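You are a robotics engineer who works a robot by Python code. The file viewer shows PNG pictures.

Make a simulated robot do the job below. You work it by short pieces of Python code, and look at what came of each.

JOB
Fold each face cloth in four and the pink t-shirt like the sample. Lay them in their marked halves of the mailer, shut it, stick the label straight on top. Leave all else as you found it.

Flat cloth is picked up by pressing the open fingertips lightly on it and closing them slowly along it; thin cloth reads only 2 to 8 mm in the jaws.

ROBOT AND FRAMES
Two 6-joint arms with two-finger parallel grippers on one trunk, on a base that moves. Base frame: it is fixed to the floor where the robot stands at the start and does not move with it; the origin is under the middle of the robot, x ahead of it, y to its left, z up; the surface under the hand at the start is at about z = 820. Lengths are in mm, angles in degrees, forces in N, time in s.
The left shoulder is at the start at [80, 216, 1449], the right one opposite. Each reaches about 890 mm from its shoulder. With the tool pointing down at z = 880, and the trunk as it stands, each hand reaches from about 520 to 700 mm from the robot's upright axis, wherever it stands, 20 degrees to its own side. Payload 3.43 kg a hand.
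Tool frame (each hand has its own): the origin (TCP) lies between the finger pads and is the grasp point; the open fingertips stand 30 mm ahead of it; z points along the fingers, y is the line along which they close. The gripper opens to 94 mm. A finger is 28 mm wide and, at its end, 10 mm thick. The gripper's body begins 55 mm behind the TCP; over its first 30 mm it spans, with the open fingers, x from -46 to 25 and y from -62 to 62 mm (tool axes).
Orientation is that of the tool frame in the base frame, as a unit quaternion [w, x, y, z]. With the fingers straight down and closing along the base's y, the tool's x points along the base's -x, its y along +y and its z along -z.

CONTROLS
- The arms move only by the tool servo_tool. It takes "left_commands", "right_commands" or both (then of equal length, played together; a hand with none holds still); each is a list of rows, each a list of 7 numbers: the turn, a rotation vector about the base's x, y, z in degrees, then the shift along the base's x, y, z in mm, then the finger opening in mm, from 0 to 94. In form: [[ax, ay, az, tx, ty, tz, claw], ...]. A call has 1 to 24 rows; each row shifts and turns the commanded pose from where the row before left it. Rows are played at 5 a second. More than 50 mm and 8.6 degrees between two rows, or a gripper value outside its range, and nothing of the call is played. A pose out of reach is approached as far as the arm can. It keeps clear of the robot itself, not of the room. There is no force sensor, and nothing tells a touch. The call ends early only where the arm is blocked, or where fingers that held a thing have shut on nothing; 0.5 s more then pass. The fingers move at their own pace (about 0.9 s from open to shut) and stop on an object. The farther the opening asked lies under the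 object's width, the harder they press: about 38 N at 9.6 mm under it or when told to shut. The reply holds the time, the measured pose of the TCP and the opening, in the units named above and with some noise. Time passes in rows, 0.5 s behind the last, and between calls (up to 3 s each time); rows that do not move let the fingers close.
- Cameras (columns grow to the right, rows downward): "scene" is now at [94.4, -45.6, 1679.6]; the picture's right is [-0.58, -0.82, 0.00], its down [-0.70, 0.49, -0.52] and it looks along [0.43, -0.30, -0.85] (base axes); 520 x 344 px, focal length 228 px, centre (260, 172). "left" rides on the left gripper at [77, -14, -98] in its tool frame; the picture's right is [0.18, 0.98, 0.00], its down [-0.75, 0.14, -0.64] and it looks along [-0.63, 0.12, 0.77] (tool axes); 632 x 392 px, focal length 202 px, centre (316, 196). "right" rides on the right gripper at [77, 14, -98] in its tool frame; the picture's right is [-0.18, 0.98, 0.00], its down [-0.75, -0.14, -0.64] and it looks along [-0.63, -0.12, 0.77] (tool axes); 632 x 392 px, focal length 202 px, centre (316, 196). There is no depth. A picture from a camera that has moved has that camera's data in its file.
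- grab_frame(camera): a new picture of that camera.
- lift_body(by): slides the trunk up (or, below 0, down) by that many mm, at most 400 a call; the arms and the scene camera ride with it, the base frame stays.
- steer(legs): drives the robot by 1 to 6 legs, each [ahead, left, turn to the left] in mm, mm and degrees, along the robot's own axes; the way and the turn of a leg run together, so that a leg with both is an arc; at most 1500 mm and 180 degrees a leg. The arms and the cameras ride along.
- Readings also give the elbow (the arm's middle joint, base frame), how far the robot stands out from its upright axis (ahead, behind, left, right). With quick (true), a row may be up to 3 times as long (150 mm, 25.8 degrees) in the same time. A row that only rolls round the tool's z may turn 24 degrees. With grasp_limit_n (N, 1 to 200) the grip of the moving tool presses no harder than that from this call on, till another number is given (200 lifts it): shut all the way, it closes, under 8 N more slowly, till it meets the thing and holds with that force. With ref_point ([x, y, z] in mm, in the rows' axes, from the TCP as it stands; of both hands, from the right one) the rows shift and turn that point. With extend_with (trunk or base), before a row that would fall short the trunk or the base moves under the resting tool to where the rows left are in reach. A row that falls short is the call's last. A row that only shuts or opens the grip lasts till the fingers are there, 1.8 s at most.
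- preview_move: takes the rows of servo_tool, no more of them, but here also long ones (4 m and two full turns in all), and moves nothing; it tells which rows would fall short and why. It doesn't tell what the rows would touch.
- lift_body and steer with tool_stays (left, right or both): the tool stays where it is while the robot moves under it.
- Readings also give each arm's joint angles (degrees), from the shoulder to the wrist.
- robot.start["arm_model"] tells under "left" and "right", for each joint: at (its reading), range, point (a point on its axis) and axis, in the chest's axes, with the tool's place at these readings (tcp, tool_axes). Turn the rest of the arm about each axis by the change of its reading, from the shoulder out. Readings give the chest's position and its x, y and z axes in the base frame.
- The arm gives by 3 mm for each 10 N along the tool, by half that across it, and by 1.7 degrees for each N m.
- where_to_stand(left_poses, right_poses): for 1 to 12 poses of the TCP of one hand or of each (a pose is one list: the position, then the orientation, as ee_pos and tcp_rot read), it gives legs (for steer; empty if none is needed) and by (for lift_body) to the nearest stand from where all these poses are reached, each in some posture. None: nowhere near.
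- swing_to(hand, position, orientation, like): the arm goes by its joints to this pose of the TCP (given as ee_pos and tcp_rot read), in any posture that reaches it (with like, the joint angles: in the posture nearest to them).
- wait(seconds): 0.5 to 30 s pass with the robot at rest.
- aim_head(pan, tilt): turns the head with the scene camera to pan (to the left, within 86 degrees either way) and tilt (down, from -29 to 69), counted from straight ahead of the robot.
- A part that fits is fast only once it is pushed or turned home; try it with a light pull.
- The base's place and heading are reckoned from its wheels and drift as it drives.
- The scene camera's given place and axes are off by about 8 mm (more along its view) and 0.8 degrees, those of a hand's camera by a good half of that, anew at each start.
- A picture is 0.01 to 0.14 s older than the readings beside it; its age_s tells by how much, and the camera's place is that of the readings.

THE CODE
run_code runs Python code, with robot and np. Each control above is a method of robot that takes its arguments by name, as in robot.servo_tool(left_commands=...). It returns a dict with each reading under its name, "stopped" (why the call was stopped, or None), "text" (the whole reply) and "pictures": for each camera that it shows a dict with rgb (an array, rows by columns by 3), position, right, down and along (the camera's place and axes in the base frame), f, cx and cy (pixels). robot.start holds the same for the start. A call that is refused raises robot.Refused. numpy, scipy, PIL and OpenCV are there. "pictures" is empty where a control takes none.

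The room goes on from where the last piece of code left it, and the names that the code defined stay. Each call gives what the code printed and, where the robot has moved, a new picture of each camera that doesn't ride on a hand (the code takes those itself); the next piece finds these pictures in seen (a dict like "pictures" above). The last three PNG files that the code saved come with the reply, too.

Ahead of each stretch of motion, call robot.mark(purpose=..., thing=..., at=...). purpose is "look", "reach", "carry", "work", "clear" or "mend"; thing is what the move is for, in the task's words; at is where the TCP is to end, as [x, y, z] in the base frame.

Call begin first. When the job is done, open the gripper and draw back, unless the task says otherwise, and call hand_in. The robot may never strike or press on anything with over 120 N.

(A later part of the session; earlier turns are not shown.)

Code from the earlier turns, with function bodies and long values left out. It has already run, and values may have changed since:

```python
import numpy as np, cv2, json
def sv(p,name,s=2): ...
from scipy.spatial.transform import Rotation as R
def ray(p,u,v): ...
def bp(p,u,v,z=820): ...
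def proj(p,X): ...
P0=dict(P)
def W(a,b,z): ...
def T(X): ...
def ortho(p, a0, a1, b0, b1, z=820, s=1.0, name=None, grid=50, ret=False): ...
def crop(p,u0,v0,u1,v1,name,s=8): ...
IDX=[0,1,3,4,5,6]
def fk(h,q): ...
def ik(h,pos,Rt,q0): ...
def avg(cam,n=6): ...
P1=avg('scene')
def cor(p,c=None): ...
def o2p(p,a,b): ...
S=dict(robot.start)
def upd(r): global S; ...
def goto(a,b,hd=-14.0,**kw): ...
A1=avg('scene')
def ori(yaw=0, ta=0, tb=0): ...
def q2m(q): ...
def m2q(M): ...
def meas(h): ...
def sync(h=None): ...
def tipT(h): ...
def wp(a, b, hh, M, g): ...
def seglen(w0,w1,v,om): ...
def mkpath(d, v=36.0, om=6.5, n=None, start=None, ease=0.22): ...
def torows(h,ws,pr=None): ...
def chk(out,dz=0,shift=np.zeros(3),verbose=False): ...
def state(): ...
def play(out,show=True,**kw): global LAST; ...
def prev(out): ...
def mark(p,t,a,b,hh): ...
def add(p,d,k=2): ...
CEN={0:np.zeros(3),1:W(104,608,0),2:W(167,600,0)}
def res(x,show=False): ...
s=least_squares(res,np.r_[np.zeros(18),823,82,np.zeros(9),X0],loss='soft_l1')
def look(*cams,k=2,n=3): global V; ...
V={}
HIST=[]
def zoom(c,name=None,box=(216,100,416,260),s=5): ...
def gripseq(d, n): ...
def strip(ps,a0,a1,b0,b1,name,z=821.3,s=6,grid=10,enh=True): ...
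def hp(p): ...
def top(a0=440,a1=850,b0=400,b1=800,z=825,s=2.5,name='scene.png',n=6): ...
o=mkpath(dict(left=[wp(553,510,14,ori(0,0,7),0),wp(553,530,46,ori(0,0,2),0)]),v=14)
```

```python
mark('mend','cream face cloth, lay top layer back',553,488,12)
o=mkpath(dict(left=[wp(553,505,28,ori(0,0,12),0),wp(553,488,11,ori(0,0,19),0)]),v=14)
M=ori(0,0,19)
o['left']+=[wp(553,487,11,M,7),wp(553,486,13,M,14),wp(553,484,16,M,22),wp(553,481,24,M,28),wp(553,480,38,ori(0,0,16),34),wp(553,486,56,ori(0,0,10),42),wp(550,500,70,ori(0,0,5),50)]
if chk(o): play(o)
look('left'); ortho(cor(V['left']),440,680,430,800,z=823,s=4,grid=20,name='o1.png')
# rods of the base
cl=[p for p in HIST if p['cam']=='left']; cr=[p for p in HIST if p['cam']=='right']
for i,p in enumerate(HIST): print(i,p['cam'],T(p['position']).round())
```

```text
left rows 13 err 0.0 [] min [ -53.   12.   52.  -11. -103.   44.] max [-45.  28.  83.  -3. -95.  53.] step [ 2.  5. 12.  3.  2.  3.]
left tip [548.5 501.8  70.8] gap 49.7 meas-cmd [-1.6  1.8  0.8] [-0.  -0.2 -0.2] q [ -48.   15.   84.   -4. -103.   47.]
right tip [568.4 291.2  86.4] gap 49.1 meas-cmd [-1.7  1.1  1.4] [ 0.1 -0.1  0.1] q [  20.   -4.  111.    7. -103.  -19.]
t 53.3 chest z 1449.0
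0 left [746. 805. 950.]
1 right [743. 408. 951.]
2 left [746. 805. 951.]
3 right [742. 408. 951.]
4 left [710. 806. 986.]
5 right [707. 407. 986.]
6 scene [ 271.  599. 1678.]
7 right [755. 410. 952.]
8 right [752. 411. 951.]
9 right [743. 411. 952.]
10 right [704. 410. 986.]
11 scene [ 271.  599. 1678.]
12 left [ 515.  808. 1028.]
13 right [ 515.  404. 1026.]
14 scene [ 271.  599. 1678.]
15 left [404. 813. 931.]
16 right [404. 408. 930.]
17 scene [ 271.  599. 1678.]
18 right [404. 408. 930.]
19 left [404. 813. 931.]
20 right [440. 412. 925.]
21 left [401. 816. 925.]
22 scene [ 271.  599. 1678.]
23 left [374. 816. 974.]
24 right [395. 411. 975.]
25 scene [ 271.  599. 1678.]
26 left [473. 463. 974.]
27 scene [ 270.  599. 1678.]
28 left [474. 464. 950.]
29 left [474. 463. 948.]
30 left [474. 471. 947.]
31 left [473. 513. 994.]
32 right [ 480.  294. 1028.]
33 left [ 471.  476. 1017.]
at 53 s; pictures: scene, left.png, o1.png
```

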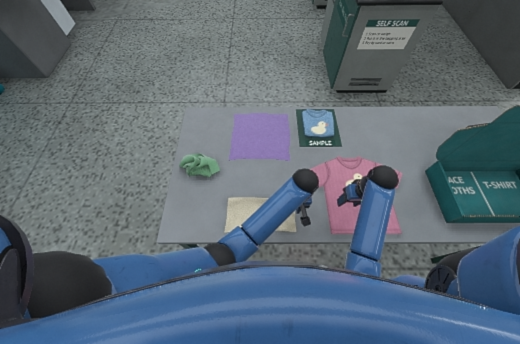

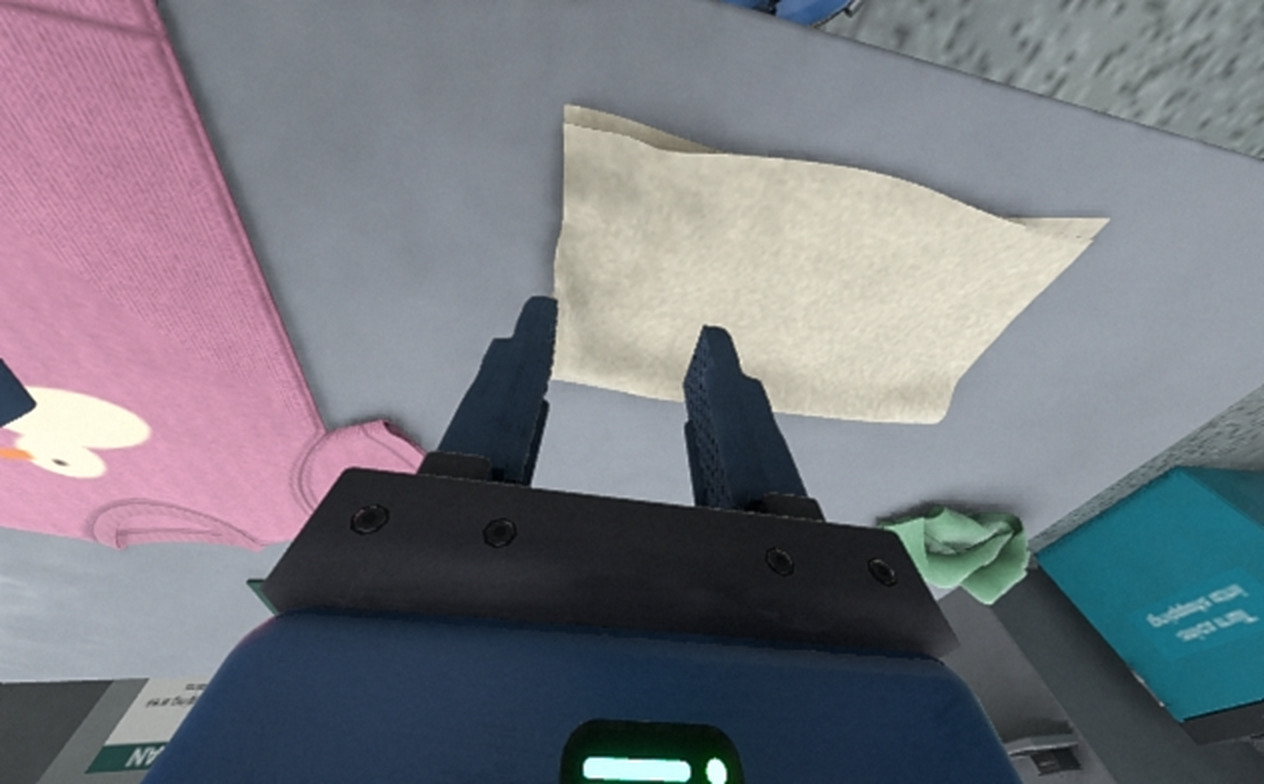

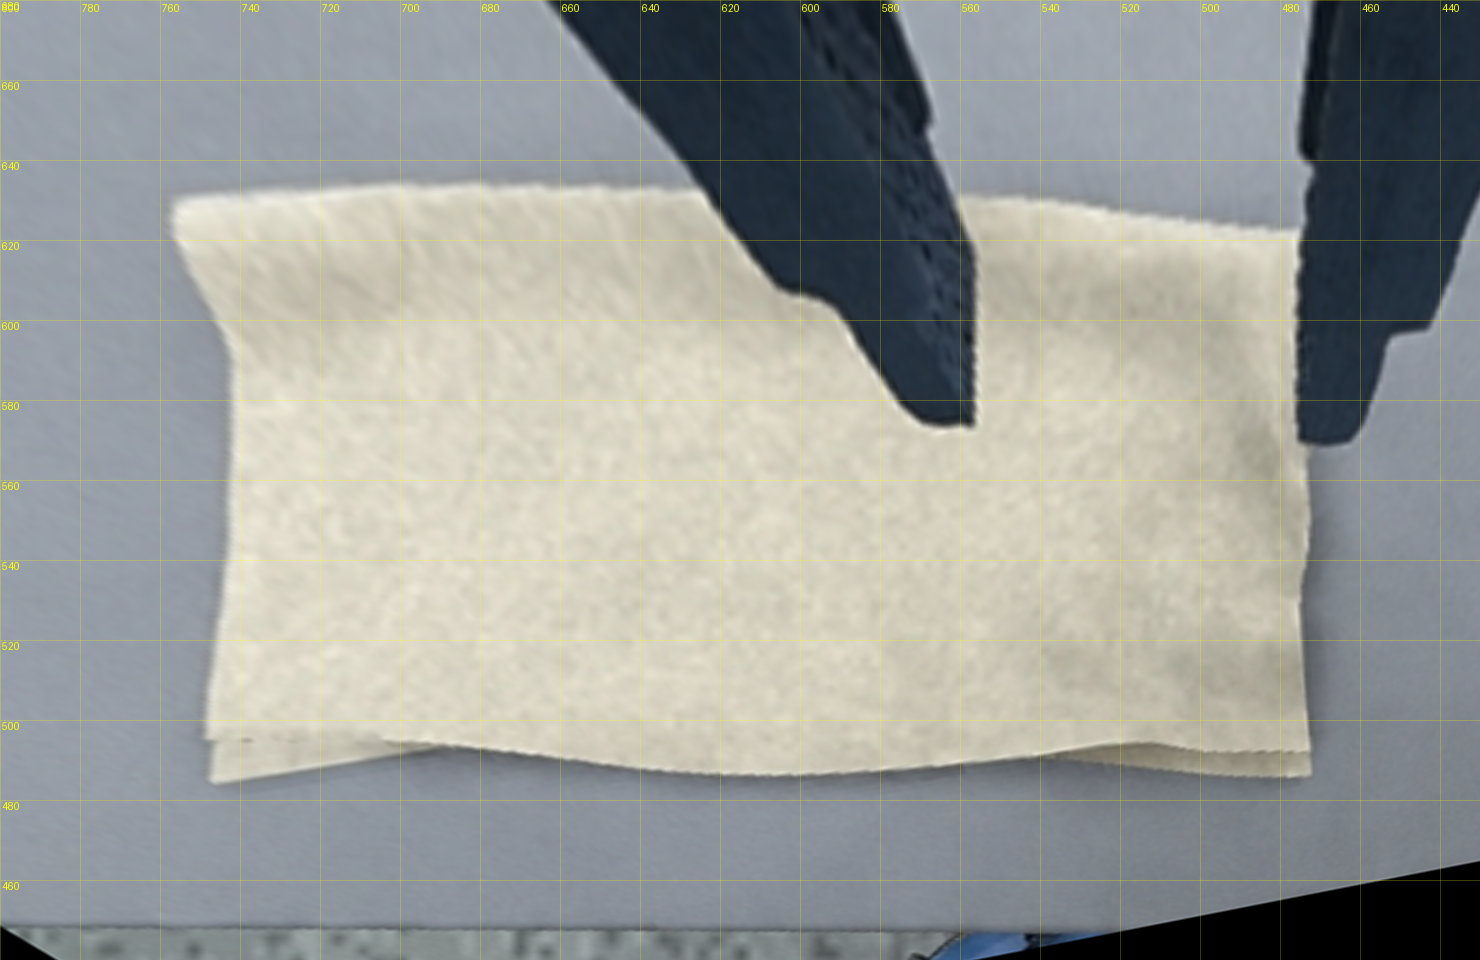

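```python
def tri(L):
    A=np.zeros((3,3)); bb=np.zeros(3)
    for p,u,v in L:
        q=cor(p); d=ray(q,u,v); M=np.eye(3)-np.outer(d,d); A+=M; bb+=M@q['position']
    X=np.linalg.solve(A,bb); return T(X).round(1),[ (proj(cor(p),X)-[u,v]).round(1).tolist() for p,u,v in L]
H=HIST
print(tri([(H[15],205/2,343/2),(H[23],231/2,327/2),(H[16],1008/2,280/2),(H[24],1006/2,265/2)]))
print(tri([(H[15],176/2,92/2),(H[23],212/2,92/2)]))
print(tri([(H[15],176/2,92/2),(H[23],212/2,92/2),(H[16],1008/2,280/2),(H[24],1006/2,265/2)]))
print('estop',tri([(H[16],1157/2,323/2),(H[24],1147/2,302/2),(H[13],1101/2,266/2),(H[12],28/2,14/2)]))
for z in (200,300):
    print(z,[T(bp(cor(H[15]),u/2,v/2,z))[:2].round().tolist() for u,v in [(150,0),(205,120),(250,210),(280,300),(260,370),(170,415),(0,432)]])
# rods: planes
def plane(p,uv1,uv2):
    q=cor(p); n=np.cross(ray(q,uv1[0]/2,uv1[1]/2),ray(q,uv2[0]/2,uv2[1]/2)); return n/np.linalg.norm(n),q['position']
def line_at(pl1,pl2,z):
    A=np.array([pl1[0],pl2[0],[0,0,1]]); return T(np.linalg.solve(A,[pl1[0]@pl1[1],pl2[0]@pl2[1],z])).round()
for nm,a_,b_ in (('r1',((200,360),(0,770)),((1015,295),(1264,745))),('r2',((203,360),(98,784)),((1013,295),(1135,784))),('r1x',((200,360),(0,770)),((1013,295),(1135,784))),('r2x',((203,360),(98,784)),((1015,295),(1264,745)))):
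    print(nm,[line_at(plane(H[15],*a_),plane(H[16],*b_),z).tolist() for z in (300,600,820)])
```

```text
(array([368.6, 590.4, 557.8]), [[16.4, 0.6], [23.0, -5.1], [21.4, 8.3], [19.1, 0.0]])
(array([385.4, 709. , 288. ]), [[-0.5, -0.9], [0.5, 0.8]])
(array([386.2, 709.2, 288.6]), [[-0.0, -0.8], [0.9, 0.8], [0.3, 0.6], [0.5, -0.5]])
estop (array([251.6, 737.8, 286.3]), [[-0.6, -0.4], [-0.7, -0.4], [-0.3, 0.2], [-2.7, -0.7]])
200 [[392.0, 769.0], [397.0, 668.0], [406.0, 568.0], [400.0, 437.0], [342.0, 322.0], [223.0, 276.0], [85.0, 309.0]]
300 [[394.0, 775.0], [399.0, 688.0], [406.0, 602.0], [401.0, 489.0], [351.0, 390.0], [248.0, 350.0], [129.0, 378.0]]
r1 [[445.0, 628.0, 300.0], [356.0, 615.0, 600.0], [291.0, 605.0, 820.0]]
r2 [[418.0, 641.0, 300.0], [362.0, 626.0, 600.0], [322.0, 616.0, 820.0]]
r1x [[433.0, 611.0, 300.0], [363.0, 625.0, 600.0], [312.0, 635.0, 820.0]]
r2x [[425.0, 655.0, 300.0], [356.0, 615.0, 600.0], [306.0, 585.0, 820.0]]
at 53 s; pictures: none, as the robot has not moved
```

```python
def chest_at(a,b,rel,z=1449):
    return W(a,b,z),R.from_euler('z',-14+rel,degrees=True).as_matrix()
def segd(p,q,r,s_):
    t=np.linspace(0,1,25)[:,None]; A=p+(q-p)*t; B_=r+(s_-r)*t
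    return np.linalg.norm(A[:,None]-B_[None],axis=2).min()
def armpts(h,w,c,C,q0=None):
    best=None
    for q7 in ([0,120,-120] if q0 is None else [q0[6]]):
        qi=[-20,10,0,90,0,-90,q7] if q0 is None else q0
        q,e=ik(h,C.T@(w[0]-c),C.T@w[1],qi)
        if best is None or e<best[1]-.01: best=(q,e)
        if e<.5: break
    q,e=best; p,M,pts=fk(h,q); return q,e,[c+C@x for x in (pts[1],pts[3],pts[5],p-60*M[:,2])]
def pair(wl,wr,st):
    c,C=chest_at(*st); ql,el,L=armpts('left',wl,c,C); qr,er,Rr=armpts('right',wr,c,C)
    D=np.array([[segd(L[i],L[i+1],Rr[j],Rr[j+1]) for j in range(3)] for i in range(3)])
    print(st,'err',round(el,1),round(er,1),ql[IDX].round(),qr[IDX].round(),'d fore-fore',D[1,1].round(),'fore-hand',min(D[1,2],D[2,1]).round())
for st in [(190,430,25),(200,400,25),(200,380,30),(210,400,15),(220,420,0),(220,380,0),(200,350,35)]:
    pair(wp(504,610,0,ori(0,2),60),wp(608,610,0,ori(180,-2),60),st)
    pair(wp(504,610,150,ori(0,2,10),60),wp(608,610,150,ori(180,-2,10),60),st)
```

```text
(190, 430, 25) err 0.0 0.0 [-34.  -4.  95.  -0. -89.   9.] [ -27.   13.   75.    2.  -89. -128.] d fore-fore 96.0 fore-hand 96.0
(190, 430, 25) err 8.8 0.0 [ -40.   -1.  118.  -11. -115.   10.] [ -24.   10.  106.    9. -109. -128.] d fore-fore 99.0 fore-hand 98.0
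(200, 400, 25) err 0.0 0.0 [-28.  -6.  98.  -0. -89.   3.] [ -31.   16.   71.    2.  -88. -124.] d fore-fore 100.0 fore-hand 100.0
(200, 400, 25) err 6.8 0.0 [ -36.   -3.  121.  -11. -115.    6.] [ -28.   12.  102.    8. -108. -124.] d fore-fore 103.0 fore-hand 102.0
(200, 380, 30) err 0.0 0.0 [-29.  -3.  94.   0. -89.  -1.] [ -28.   15.   71.    2.  -88. -123.] d fore-fore 102.0 fore-hand 102.0
(200, 380, 30) err 3.9 0.0 [ -36.   -0.  118.  -11. -115.    1.] [ -25.   12.  103.    8. -108. -123.] d fore-fore 103.0 fore-hand 102.0
(210, 400, 15) err 0.0 0.0 [-19. -14. 105.  -0. -89.   4.] [ -40.   22.   61.    2.  -85. -125.] d fore-fore 100.0 fore-hand 100.0
(210, 400, 15) err 7.1 0.0 [ -28.  -11.  128.  -11. -115.    8.] [ -38.   17.   95.    8. -106. -125.] d fore-fore 103.0 fore-hand 102.0
(220, 420, 0) err 0.0 0.0 [ -7. -25. 112.  -0. -86.   7.] [ -52.   29.   50.    2.  -80. -128.] d fore-fore 98.0 fore-hand 98.0
(220, 420, 0) err 3.6 0.0 [ -19.  -22.  137.  -11. -115.   14.] [ -49.   22.   88.    8. -103. -129.] d fore-fore 96.0 fore-hand 95.0
(220, 380, 0) err 0.0 0.0 [  4. -25. 113.   0. -86.  -4.] [ -55.   39.   32.    2.  -72. -126.] d fore-fore 103.0 fore-hand 103.0
(220, 380, 0) err 0.0 0.0 [  -8.  -23.  138.  -11. -114.    3.] [ -52.   27.   80.    8. -100. -126.] d fore-fore 96.0 fore-hand 96.0
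(200, 350, 35) err 0.0 0.0 [-29.   0.  91.   0. -89.  -6.] [ -25.   16.   70.    2.  -87. -120.] d fore-fore 105.0 fore-hand 105.0
(200, 350, 35) err 0.0 0.0 [ -36.    3.  114.  -11. -115.   -4.] [ -22.   12.  102.    7. -107. -120.] d fore-fore 103.0 fore-hand 102.0
at 53 s; pictures: none, as the robot has not moved
```

```python
mark('reach','cream face cloth, middle of the strip',556,610,30)
r=goto(200,370,16); sync(); print(S['stands out']); state()
look('left'); ortho(cor(V['left']),440,680,430,800,z=823,s=4,grid=20,name='o1.png'); top(400,900,100,900,s=1.6)
o=mkpath(dict(left=[wp(520,590,55,ori(8,3,2),58),wp(500,610,24,ori(0,3),62)],right=[wp(690,500,75,ori(125,0,2),58),wp(611,610,24,ori(180,-3),62)]),v=40,om=8)
chk(o); prev(o)
```

```text
robot [197.6 368.2   0. ] 15.8
[440.0, 360.0, 380.0, 380.0]
left tip [578.8 472.6  71. ] gap 49.7 meas-cmd [0. 0. 0.] [0. 0. 0.] q [ -48.   15.   84.   -4. -103.   47.]
right tip [700.9 300.1  86.6] gap 49.1 meas-cmd [0. 0. 0.] [0. 0. 0.] q [  20.   -4.  111.    7. -103.  -19.]
t 55.6 chest z 1449.0
left rows 22 err 0.0 [] min [ -47.   -4.   85.   -4. -103.   -3.] max [-27.  15. 102.   0. -93.  46.] step [1. 2. 2. 0. 1. 3.]
right rows 22 err 0.0 [] min [ -28.   -4.   72.    2. -104. -123.] max [ 19.  18. 111.   7. -92. -21.] step [3. 1. 3. 0. 2. 5.]
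every row is in reach
at 56 s; pictures: scene, left.png, o1.png, scene.png
```

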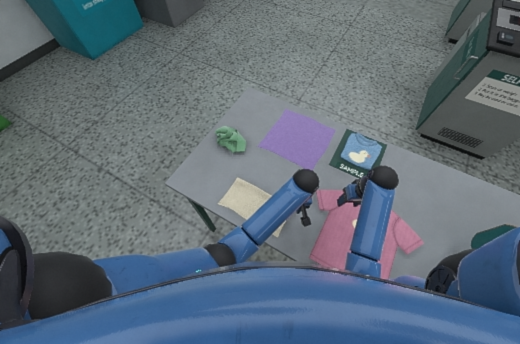

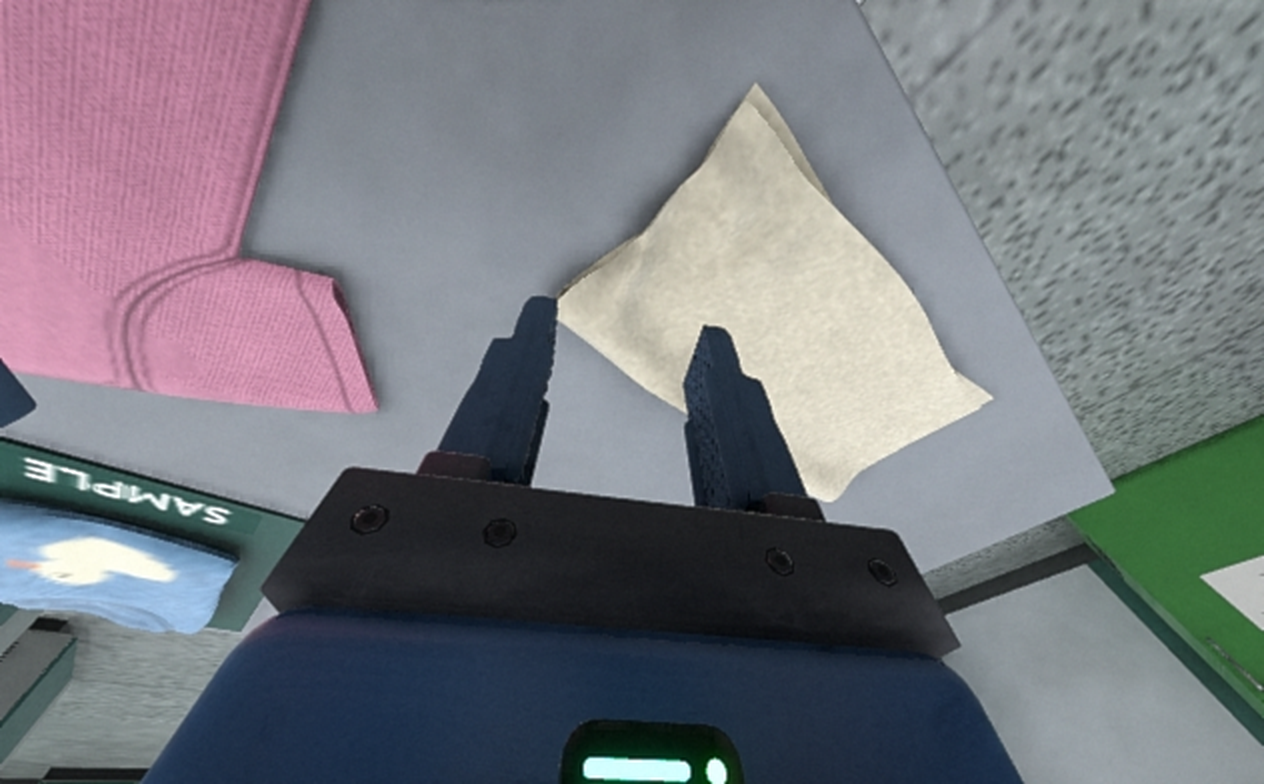

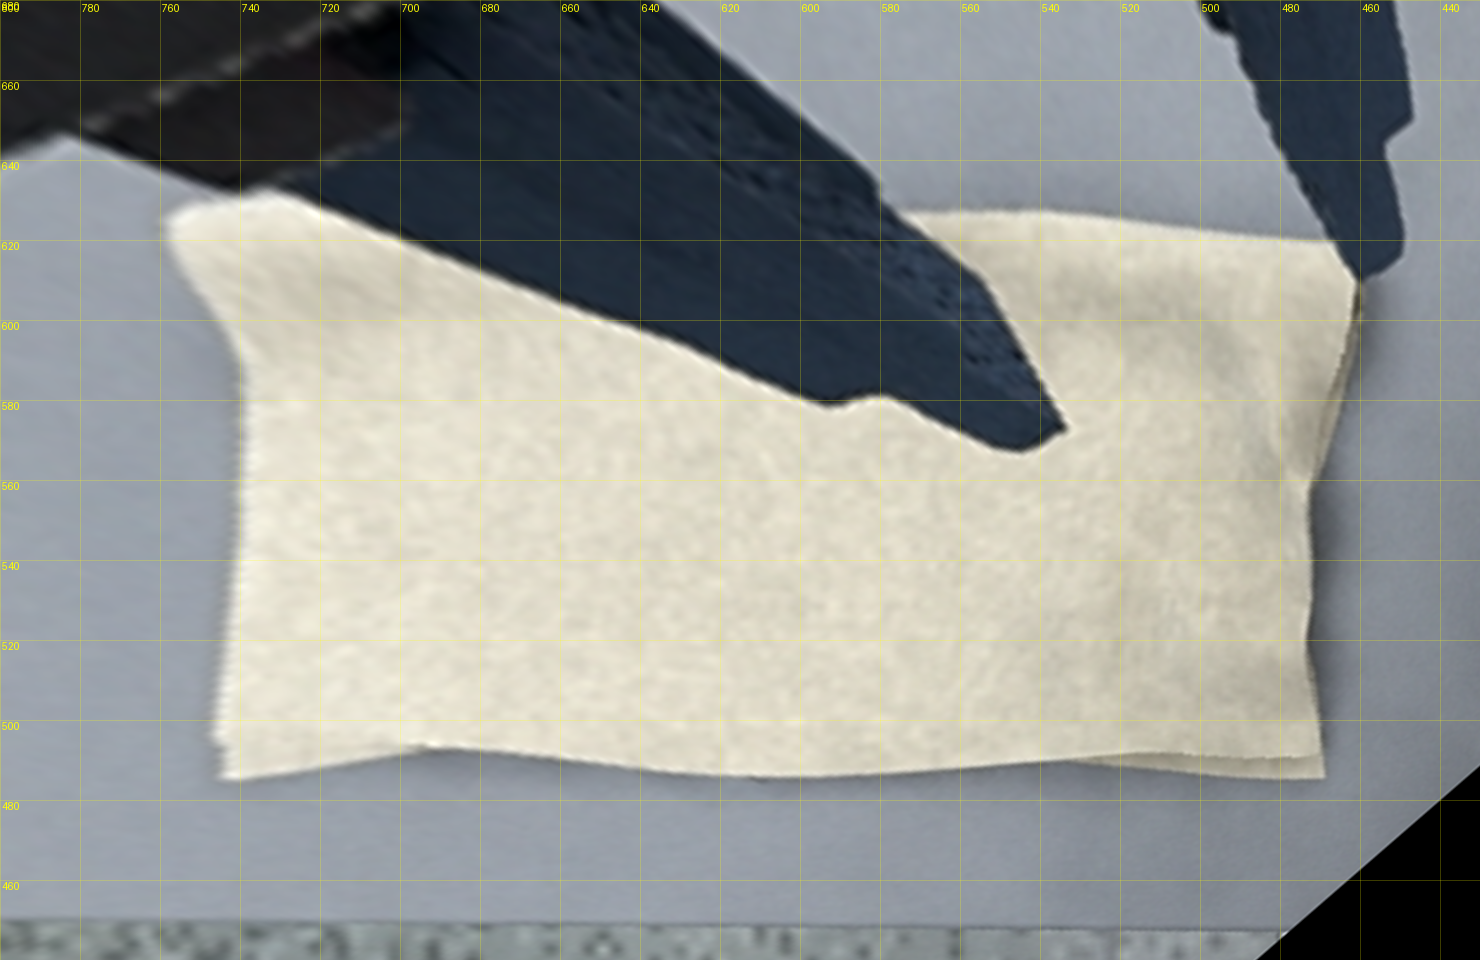

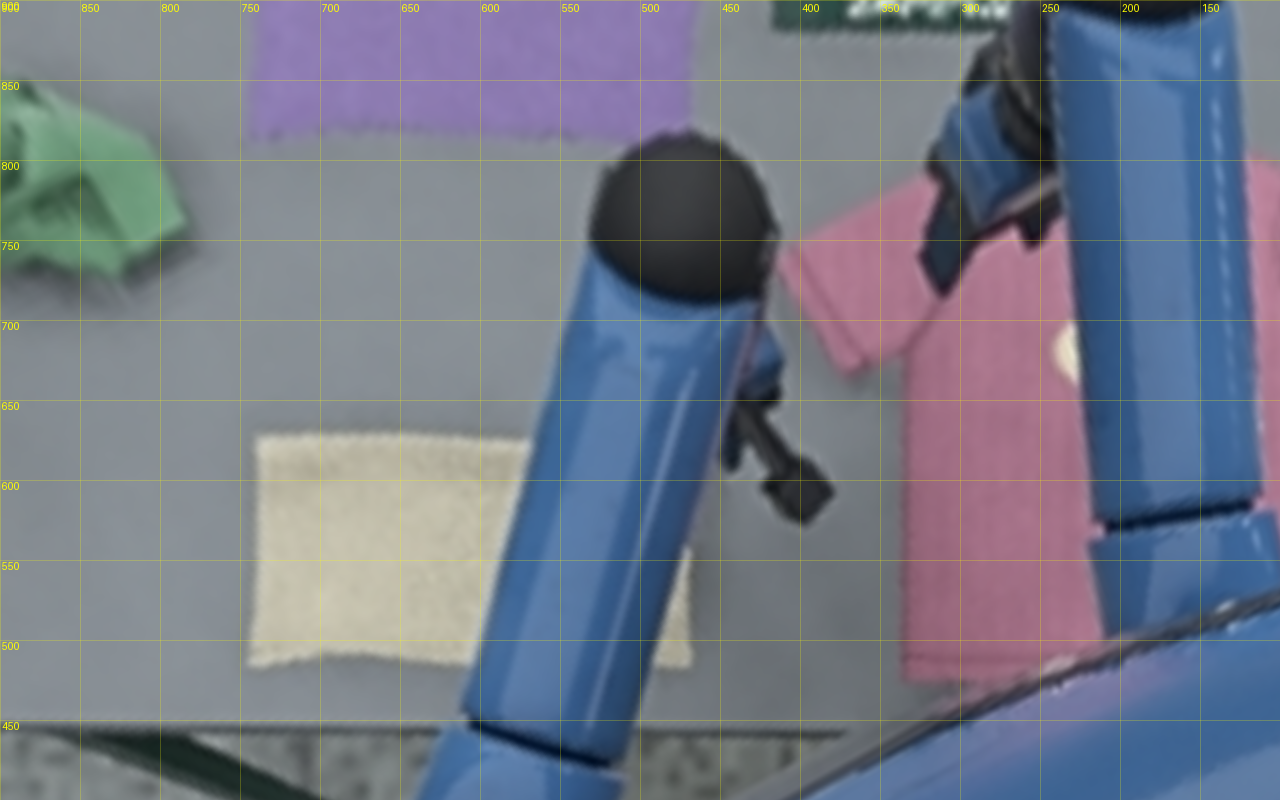

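```python
o=mkpath(dict(left=[wp(520,586,55,ori(8,3,2),58),wp(503,606,22,ori(0,2),62)],right=[wp(690,496,75,ori(125,0,2),58),wp(612,606,26,ori(180,-2),62)]),v=40,om=8)
prev(o); play(o)
o=mkpath(dict(left=[wp(504,606,0,ori(0,1.5),62)],right=[wp(612,606,0,ori(180,-1.5),62)]),v=7)
prev(o); play(o); look('left','right')
```

```text
every row is in reach
left tip [503.4 604.8  21.6] gap 61.8 meas-cmd [ 0.5 -1.3 -0.4] [ 0.1  0.2 -0.2] q [-28.  -3.  98.   0. -93.  -2.]
right tip [611.7 604.4  25.5] gap 61.0 meas-cmd [-0.2 -1.5 -0.5] [-0.2  0.2 -0. ] q [ -28.   17.   74.    2.  -92. -122.]
t 60.3 chest z 1449.0
every row is in reach
left tip [504.8 603.7   2.8] gap 61.6 meas-cmd [ 0.5 -2.4  2.8] [ 0.1 -0.4 -0.2] q [-28.  -3.  94.   0. -90.  -2.]
right tip [612.5 604.8   2.6] gap 61.0 meas-cmd [ 0.4 -1.2  2.6] [ 0.1 -0.1 -0.1] q [ -28.   18.   69.    1.  -87. -122.]
t 61.5 chest z 1449.2
at 62 s; pictures: scene, left.png, right.png
```

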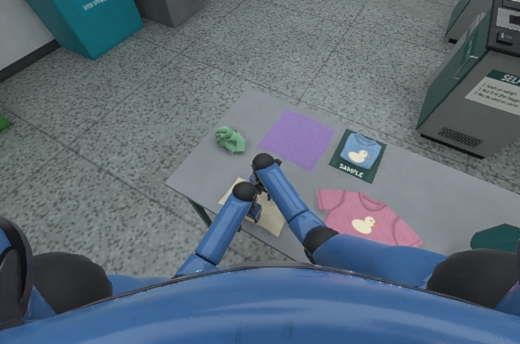

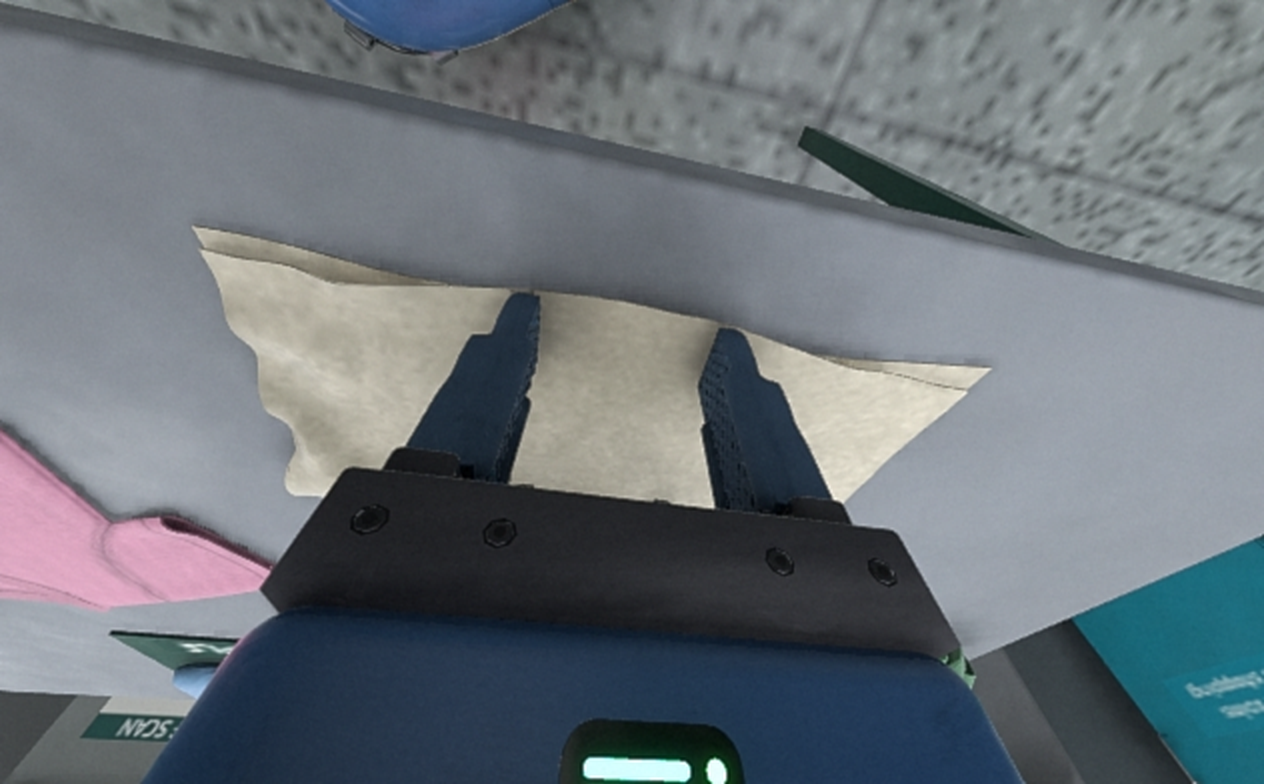

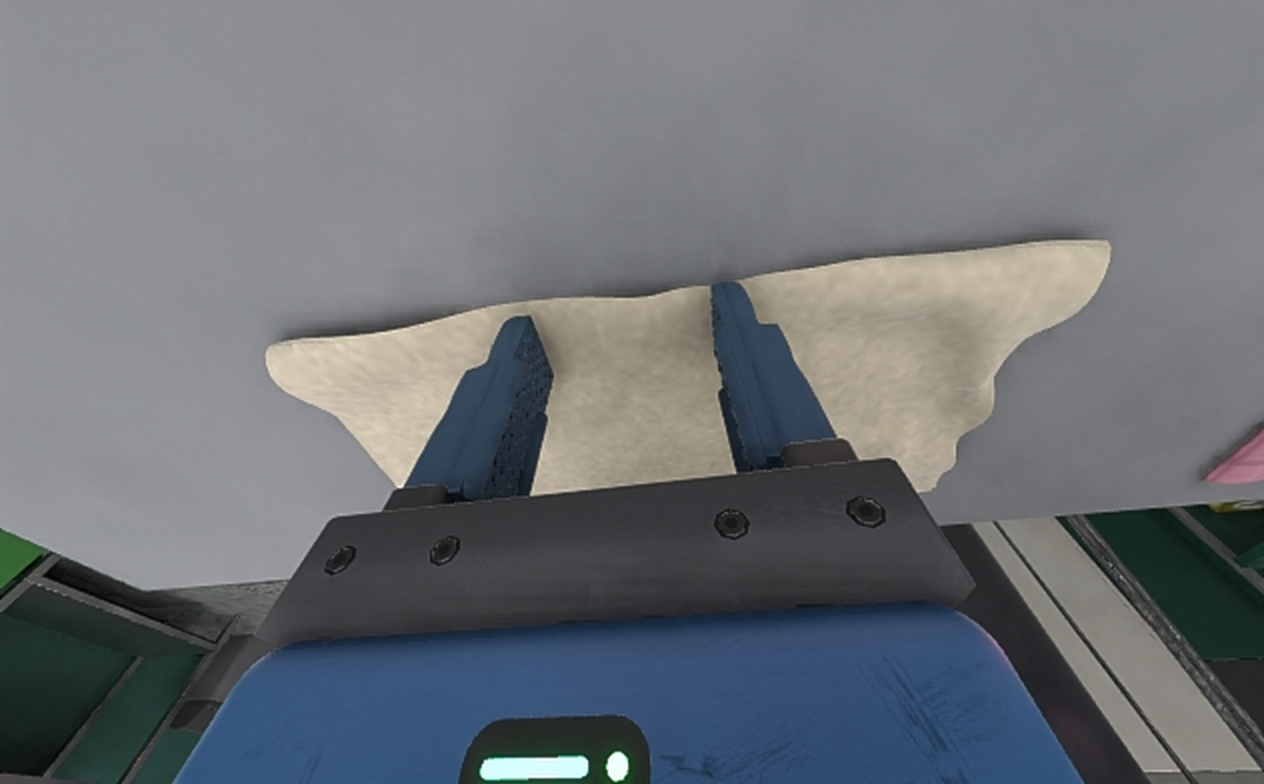

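```python
mark('work','cream face cloth, pinch the middle',556,606,0)
play(gripseq(dict(left=((0,3,0),0),right=((0,3,0),0)),12)); zoom('left',box=(196,90,436,260),s=5); zoom('right',box=(196,90,436,260),s=5)
```

```text
left tip [506.3 606.7   2.9] gap 3.8 meas-cmd [ 2.2 -2.4  2.9] [ 0.2 -0.2 -0.2] q [-27.  -2.  94.   0. -90.  -3.]
right tip [613.  607.3   2.7] gap 3.8 meas-cmd [ 1.  -1.7  2.7] [-0.1 -0.   0.2] q [ -28.   18.   68.    1.  -87. -122.]
t 90.7 chest z 1449.0
at 91 s; pictures: scene, left.png, right.png
```

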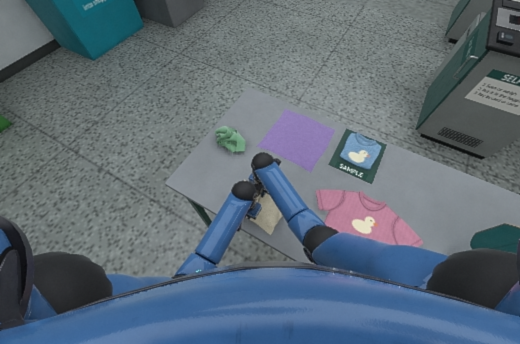

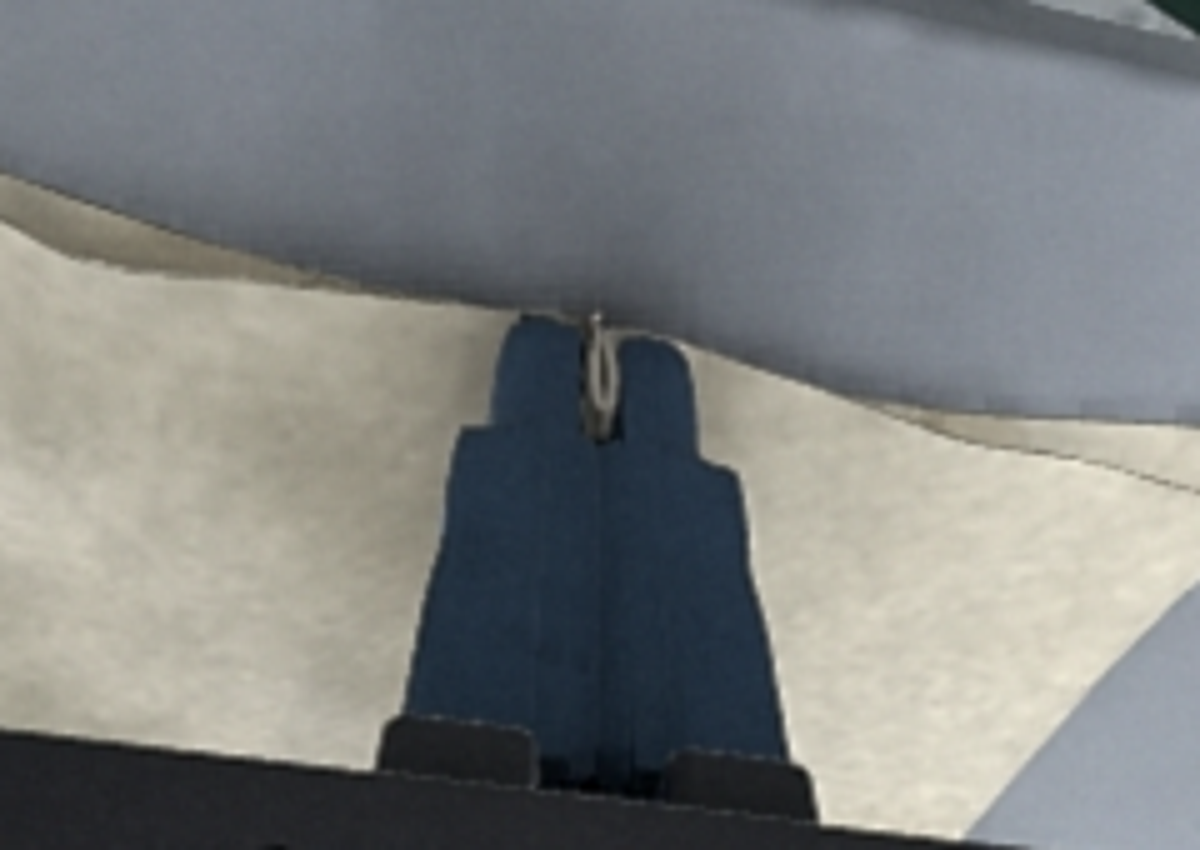

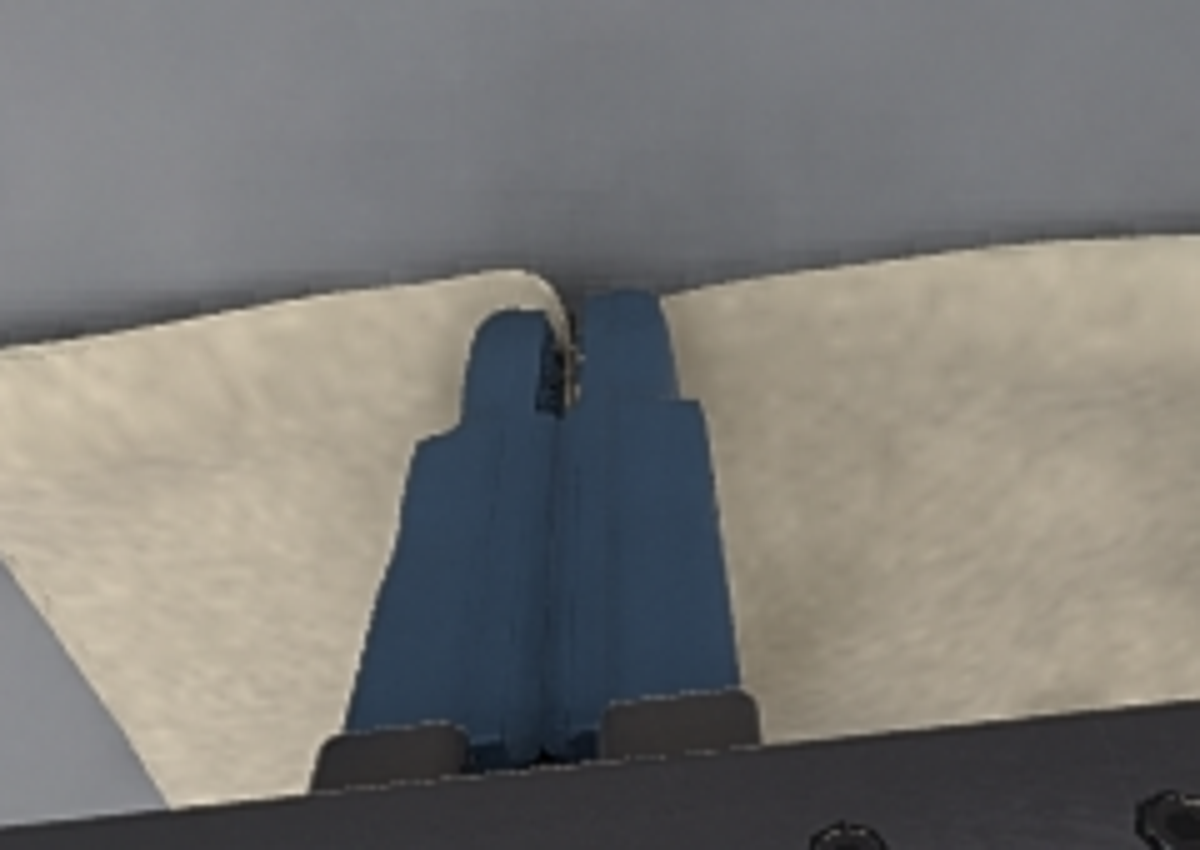

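```python
mark('work','cream face cloth, second fold: lift by the middle',556,606,60)
r=upd(robot.lift_body(by=55)); sync(); state(); look('left','right')
```

```text
left tip [506.4 606.9  54.5] gap 3.8 meas-cmd [0. 0. 0.] [0. 0. 0.] q [-27.  -2.  94.  -0. -90.  -3.]
right tip [613.5 607.1  54. ] gap 3.8 meas-cmd [0. 0. 0.] [0. 0. 0.] q [ -28.   18.   68.    1.  -87. -122.]
t 92.0 chest z 1503.8
at 92 s; pictures: scene, left.png, right.png
```

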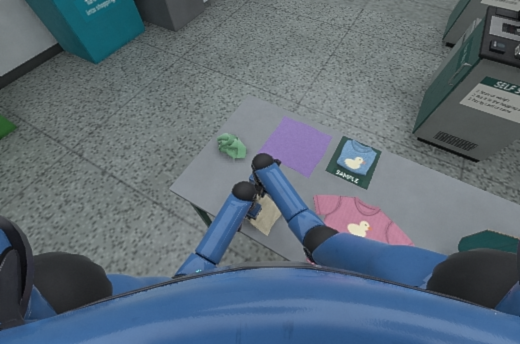

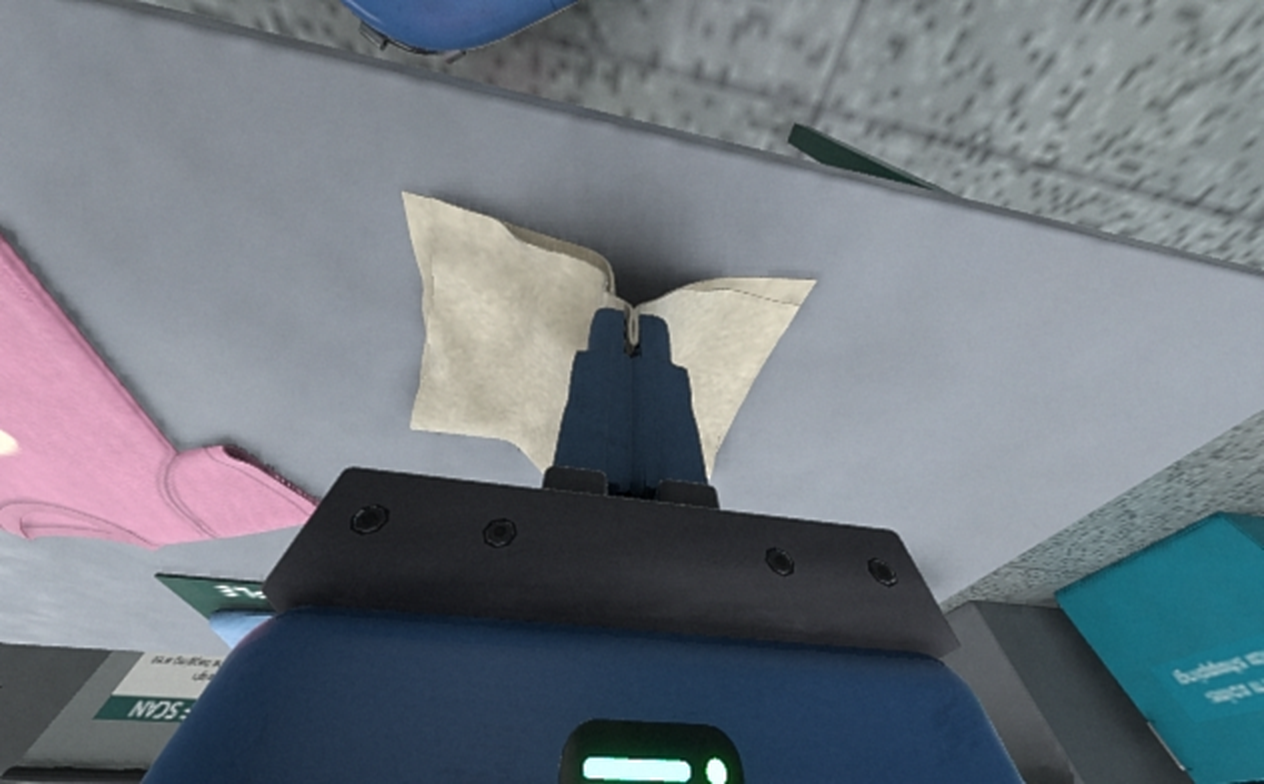

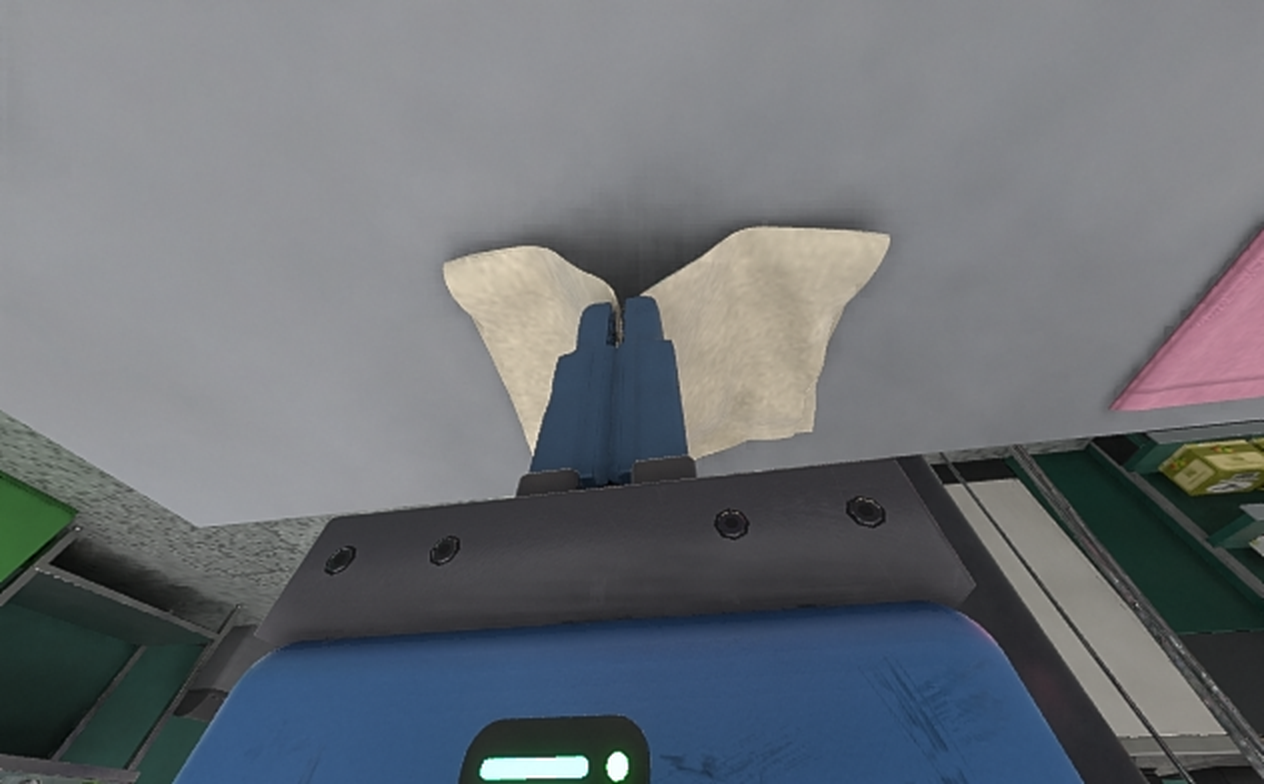

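```python
ODO={0:s.x[20:23].copy(),1:s.x[23:26].copy(),2:np.zeros(3)}
def fix(p,st):
    # move a picture of an earlier stand into the frame of stand 2
    d=ODO[st]; c=CEN[st]; Ri=R.from_euler('z',-d[2],degrees=True); q=dict(p)
    q['position']=Ri.apply(p['position']-c-[d[0],d[1],0])+c
    for k in('right','down','along'): q[k]=Ri.apply(p[k])
    return q
F0,F1,FA,F6=fix(P0['scene'],0),fix(P1,0),fix(A1,1),HIST[6]
for n,L in dict(wingL=[(F1,1140,476),(F0,632,328),(F6,1372,392),(FA,1368,356)],hingeL=[(F1,1133,587),(F0,700,412),(F6,1315,484)],lidL=[(F1,1228,478),(F0,688,293),(F6,1470,370),(FA,1470,336)]).items():
    print(n,tri([(p,u/3,v/3) for p,u,v in L]))
crop(P1,350,130,520,300,'c1.png',7); crop(P0['scene'],200,45,345,200,'c0.png',7); crop(HIST[6],410,95,520,235,'c6.png',8)
```

```text
wingL (array([ 753. ,  -57. , 1094.4]), [[-0.1, 0.2], [0.0, 0.6], [0.2, -0.7], [0.1, -0.0]])
hingeL (array([ 753.7, -124.1,  900.1]), [[-0.1, -0.1], [0.2, 0.8], [0.3, -0.9]])
lidL (array([ 747.2, -132.7, 1134.5]), [[-0.9, 1.1], [-0.0, -0.5], [1.5, -0.4], [-1.0, -0.4]])
at 92 s; pictures: c1.png, c0.png, c6.png
```

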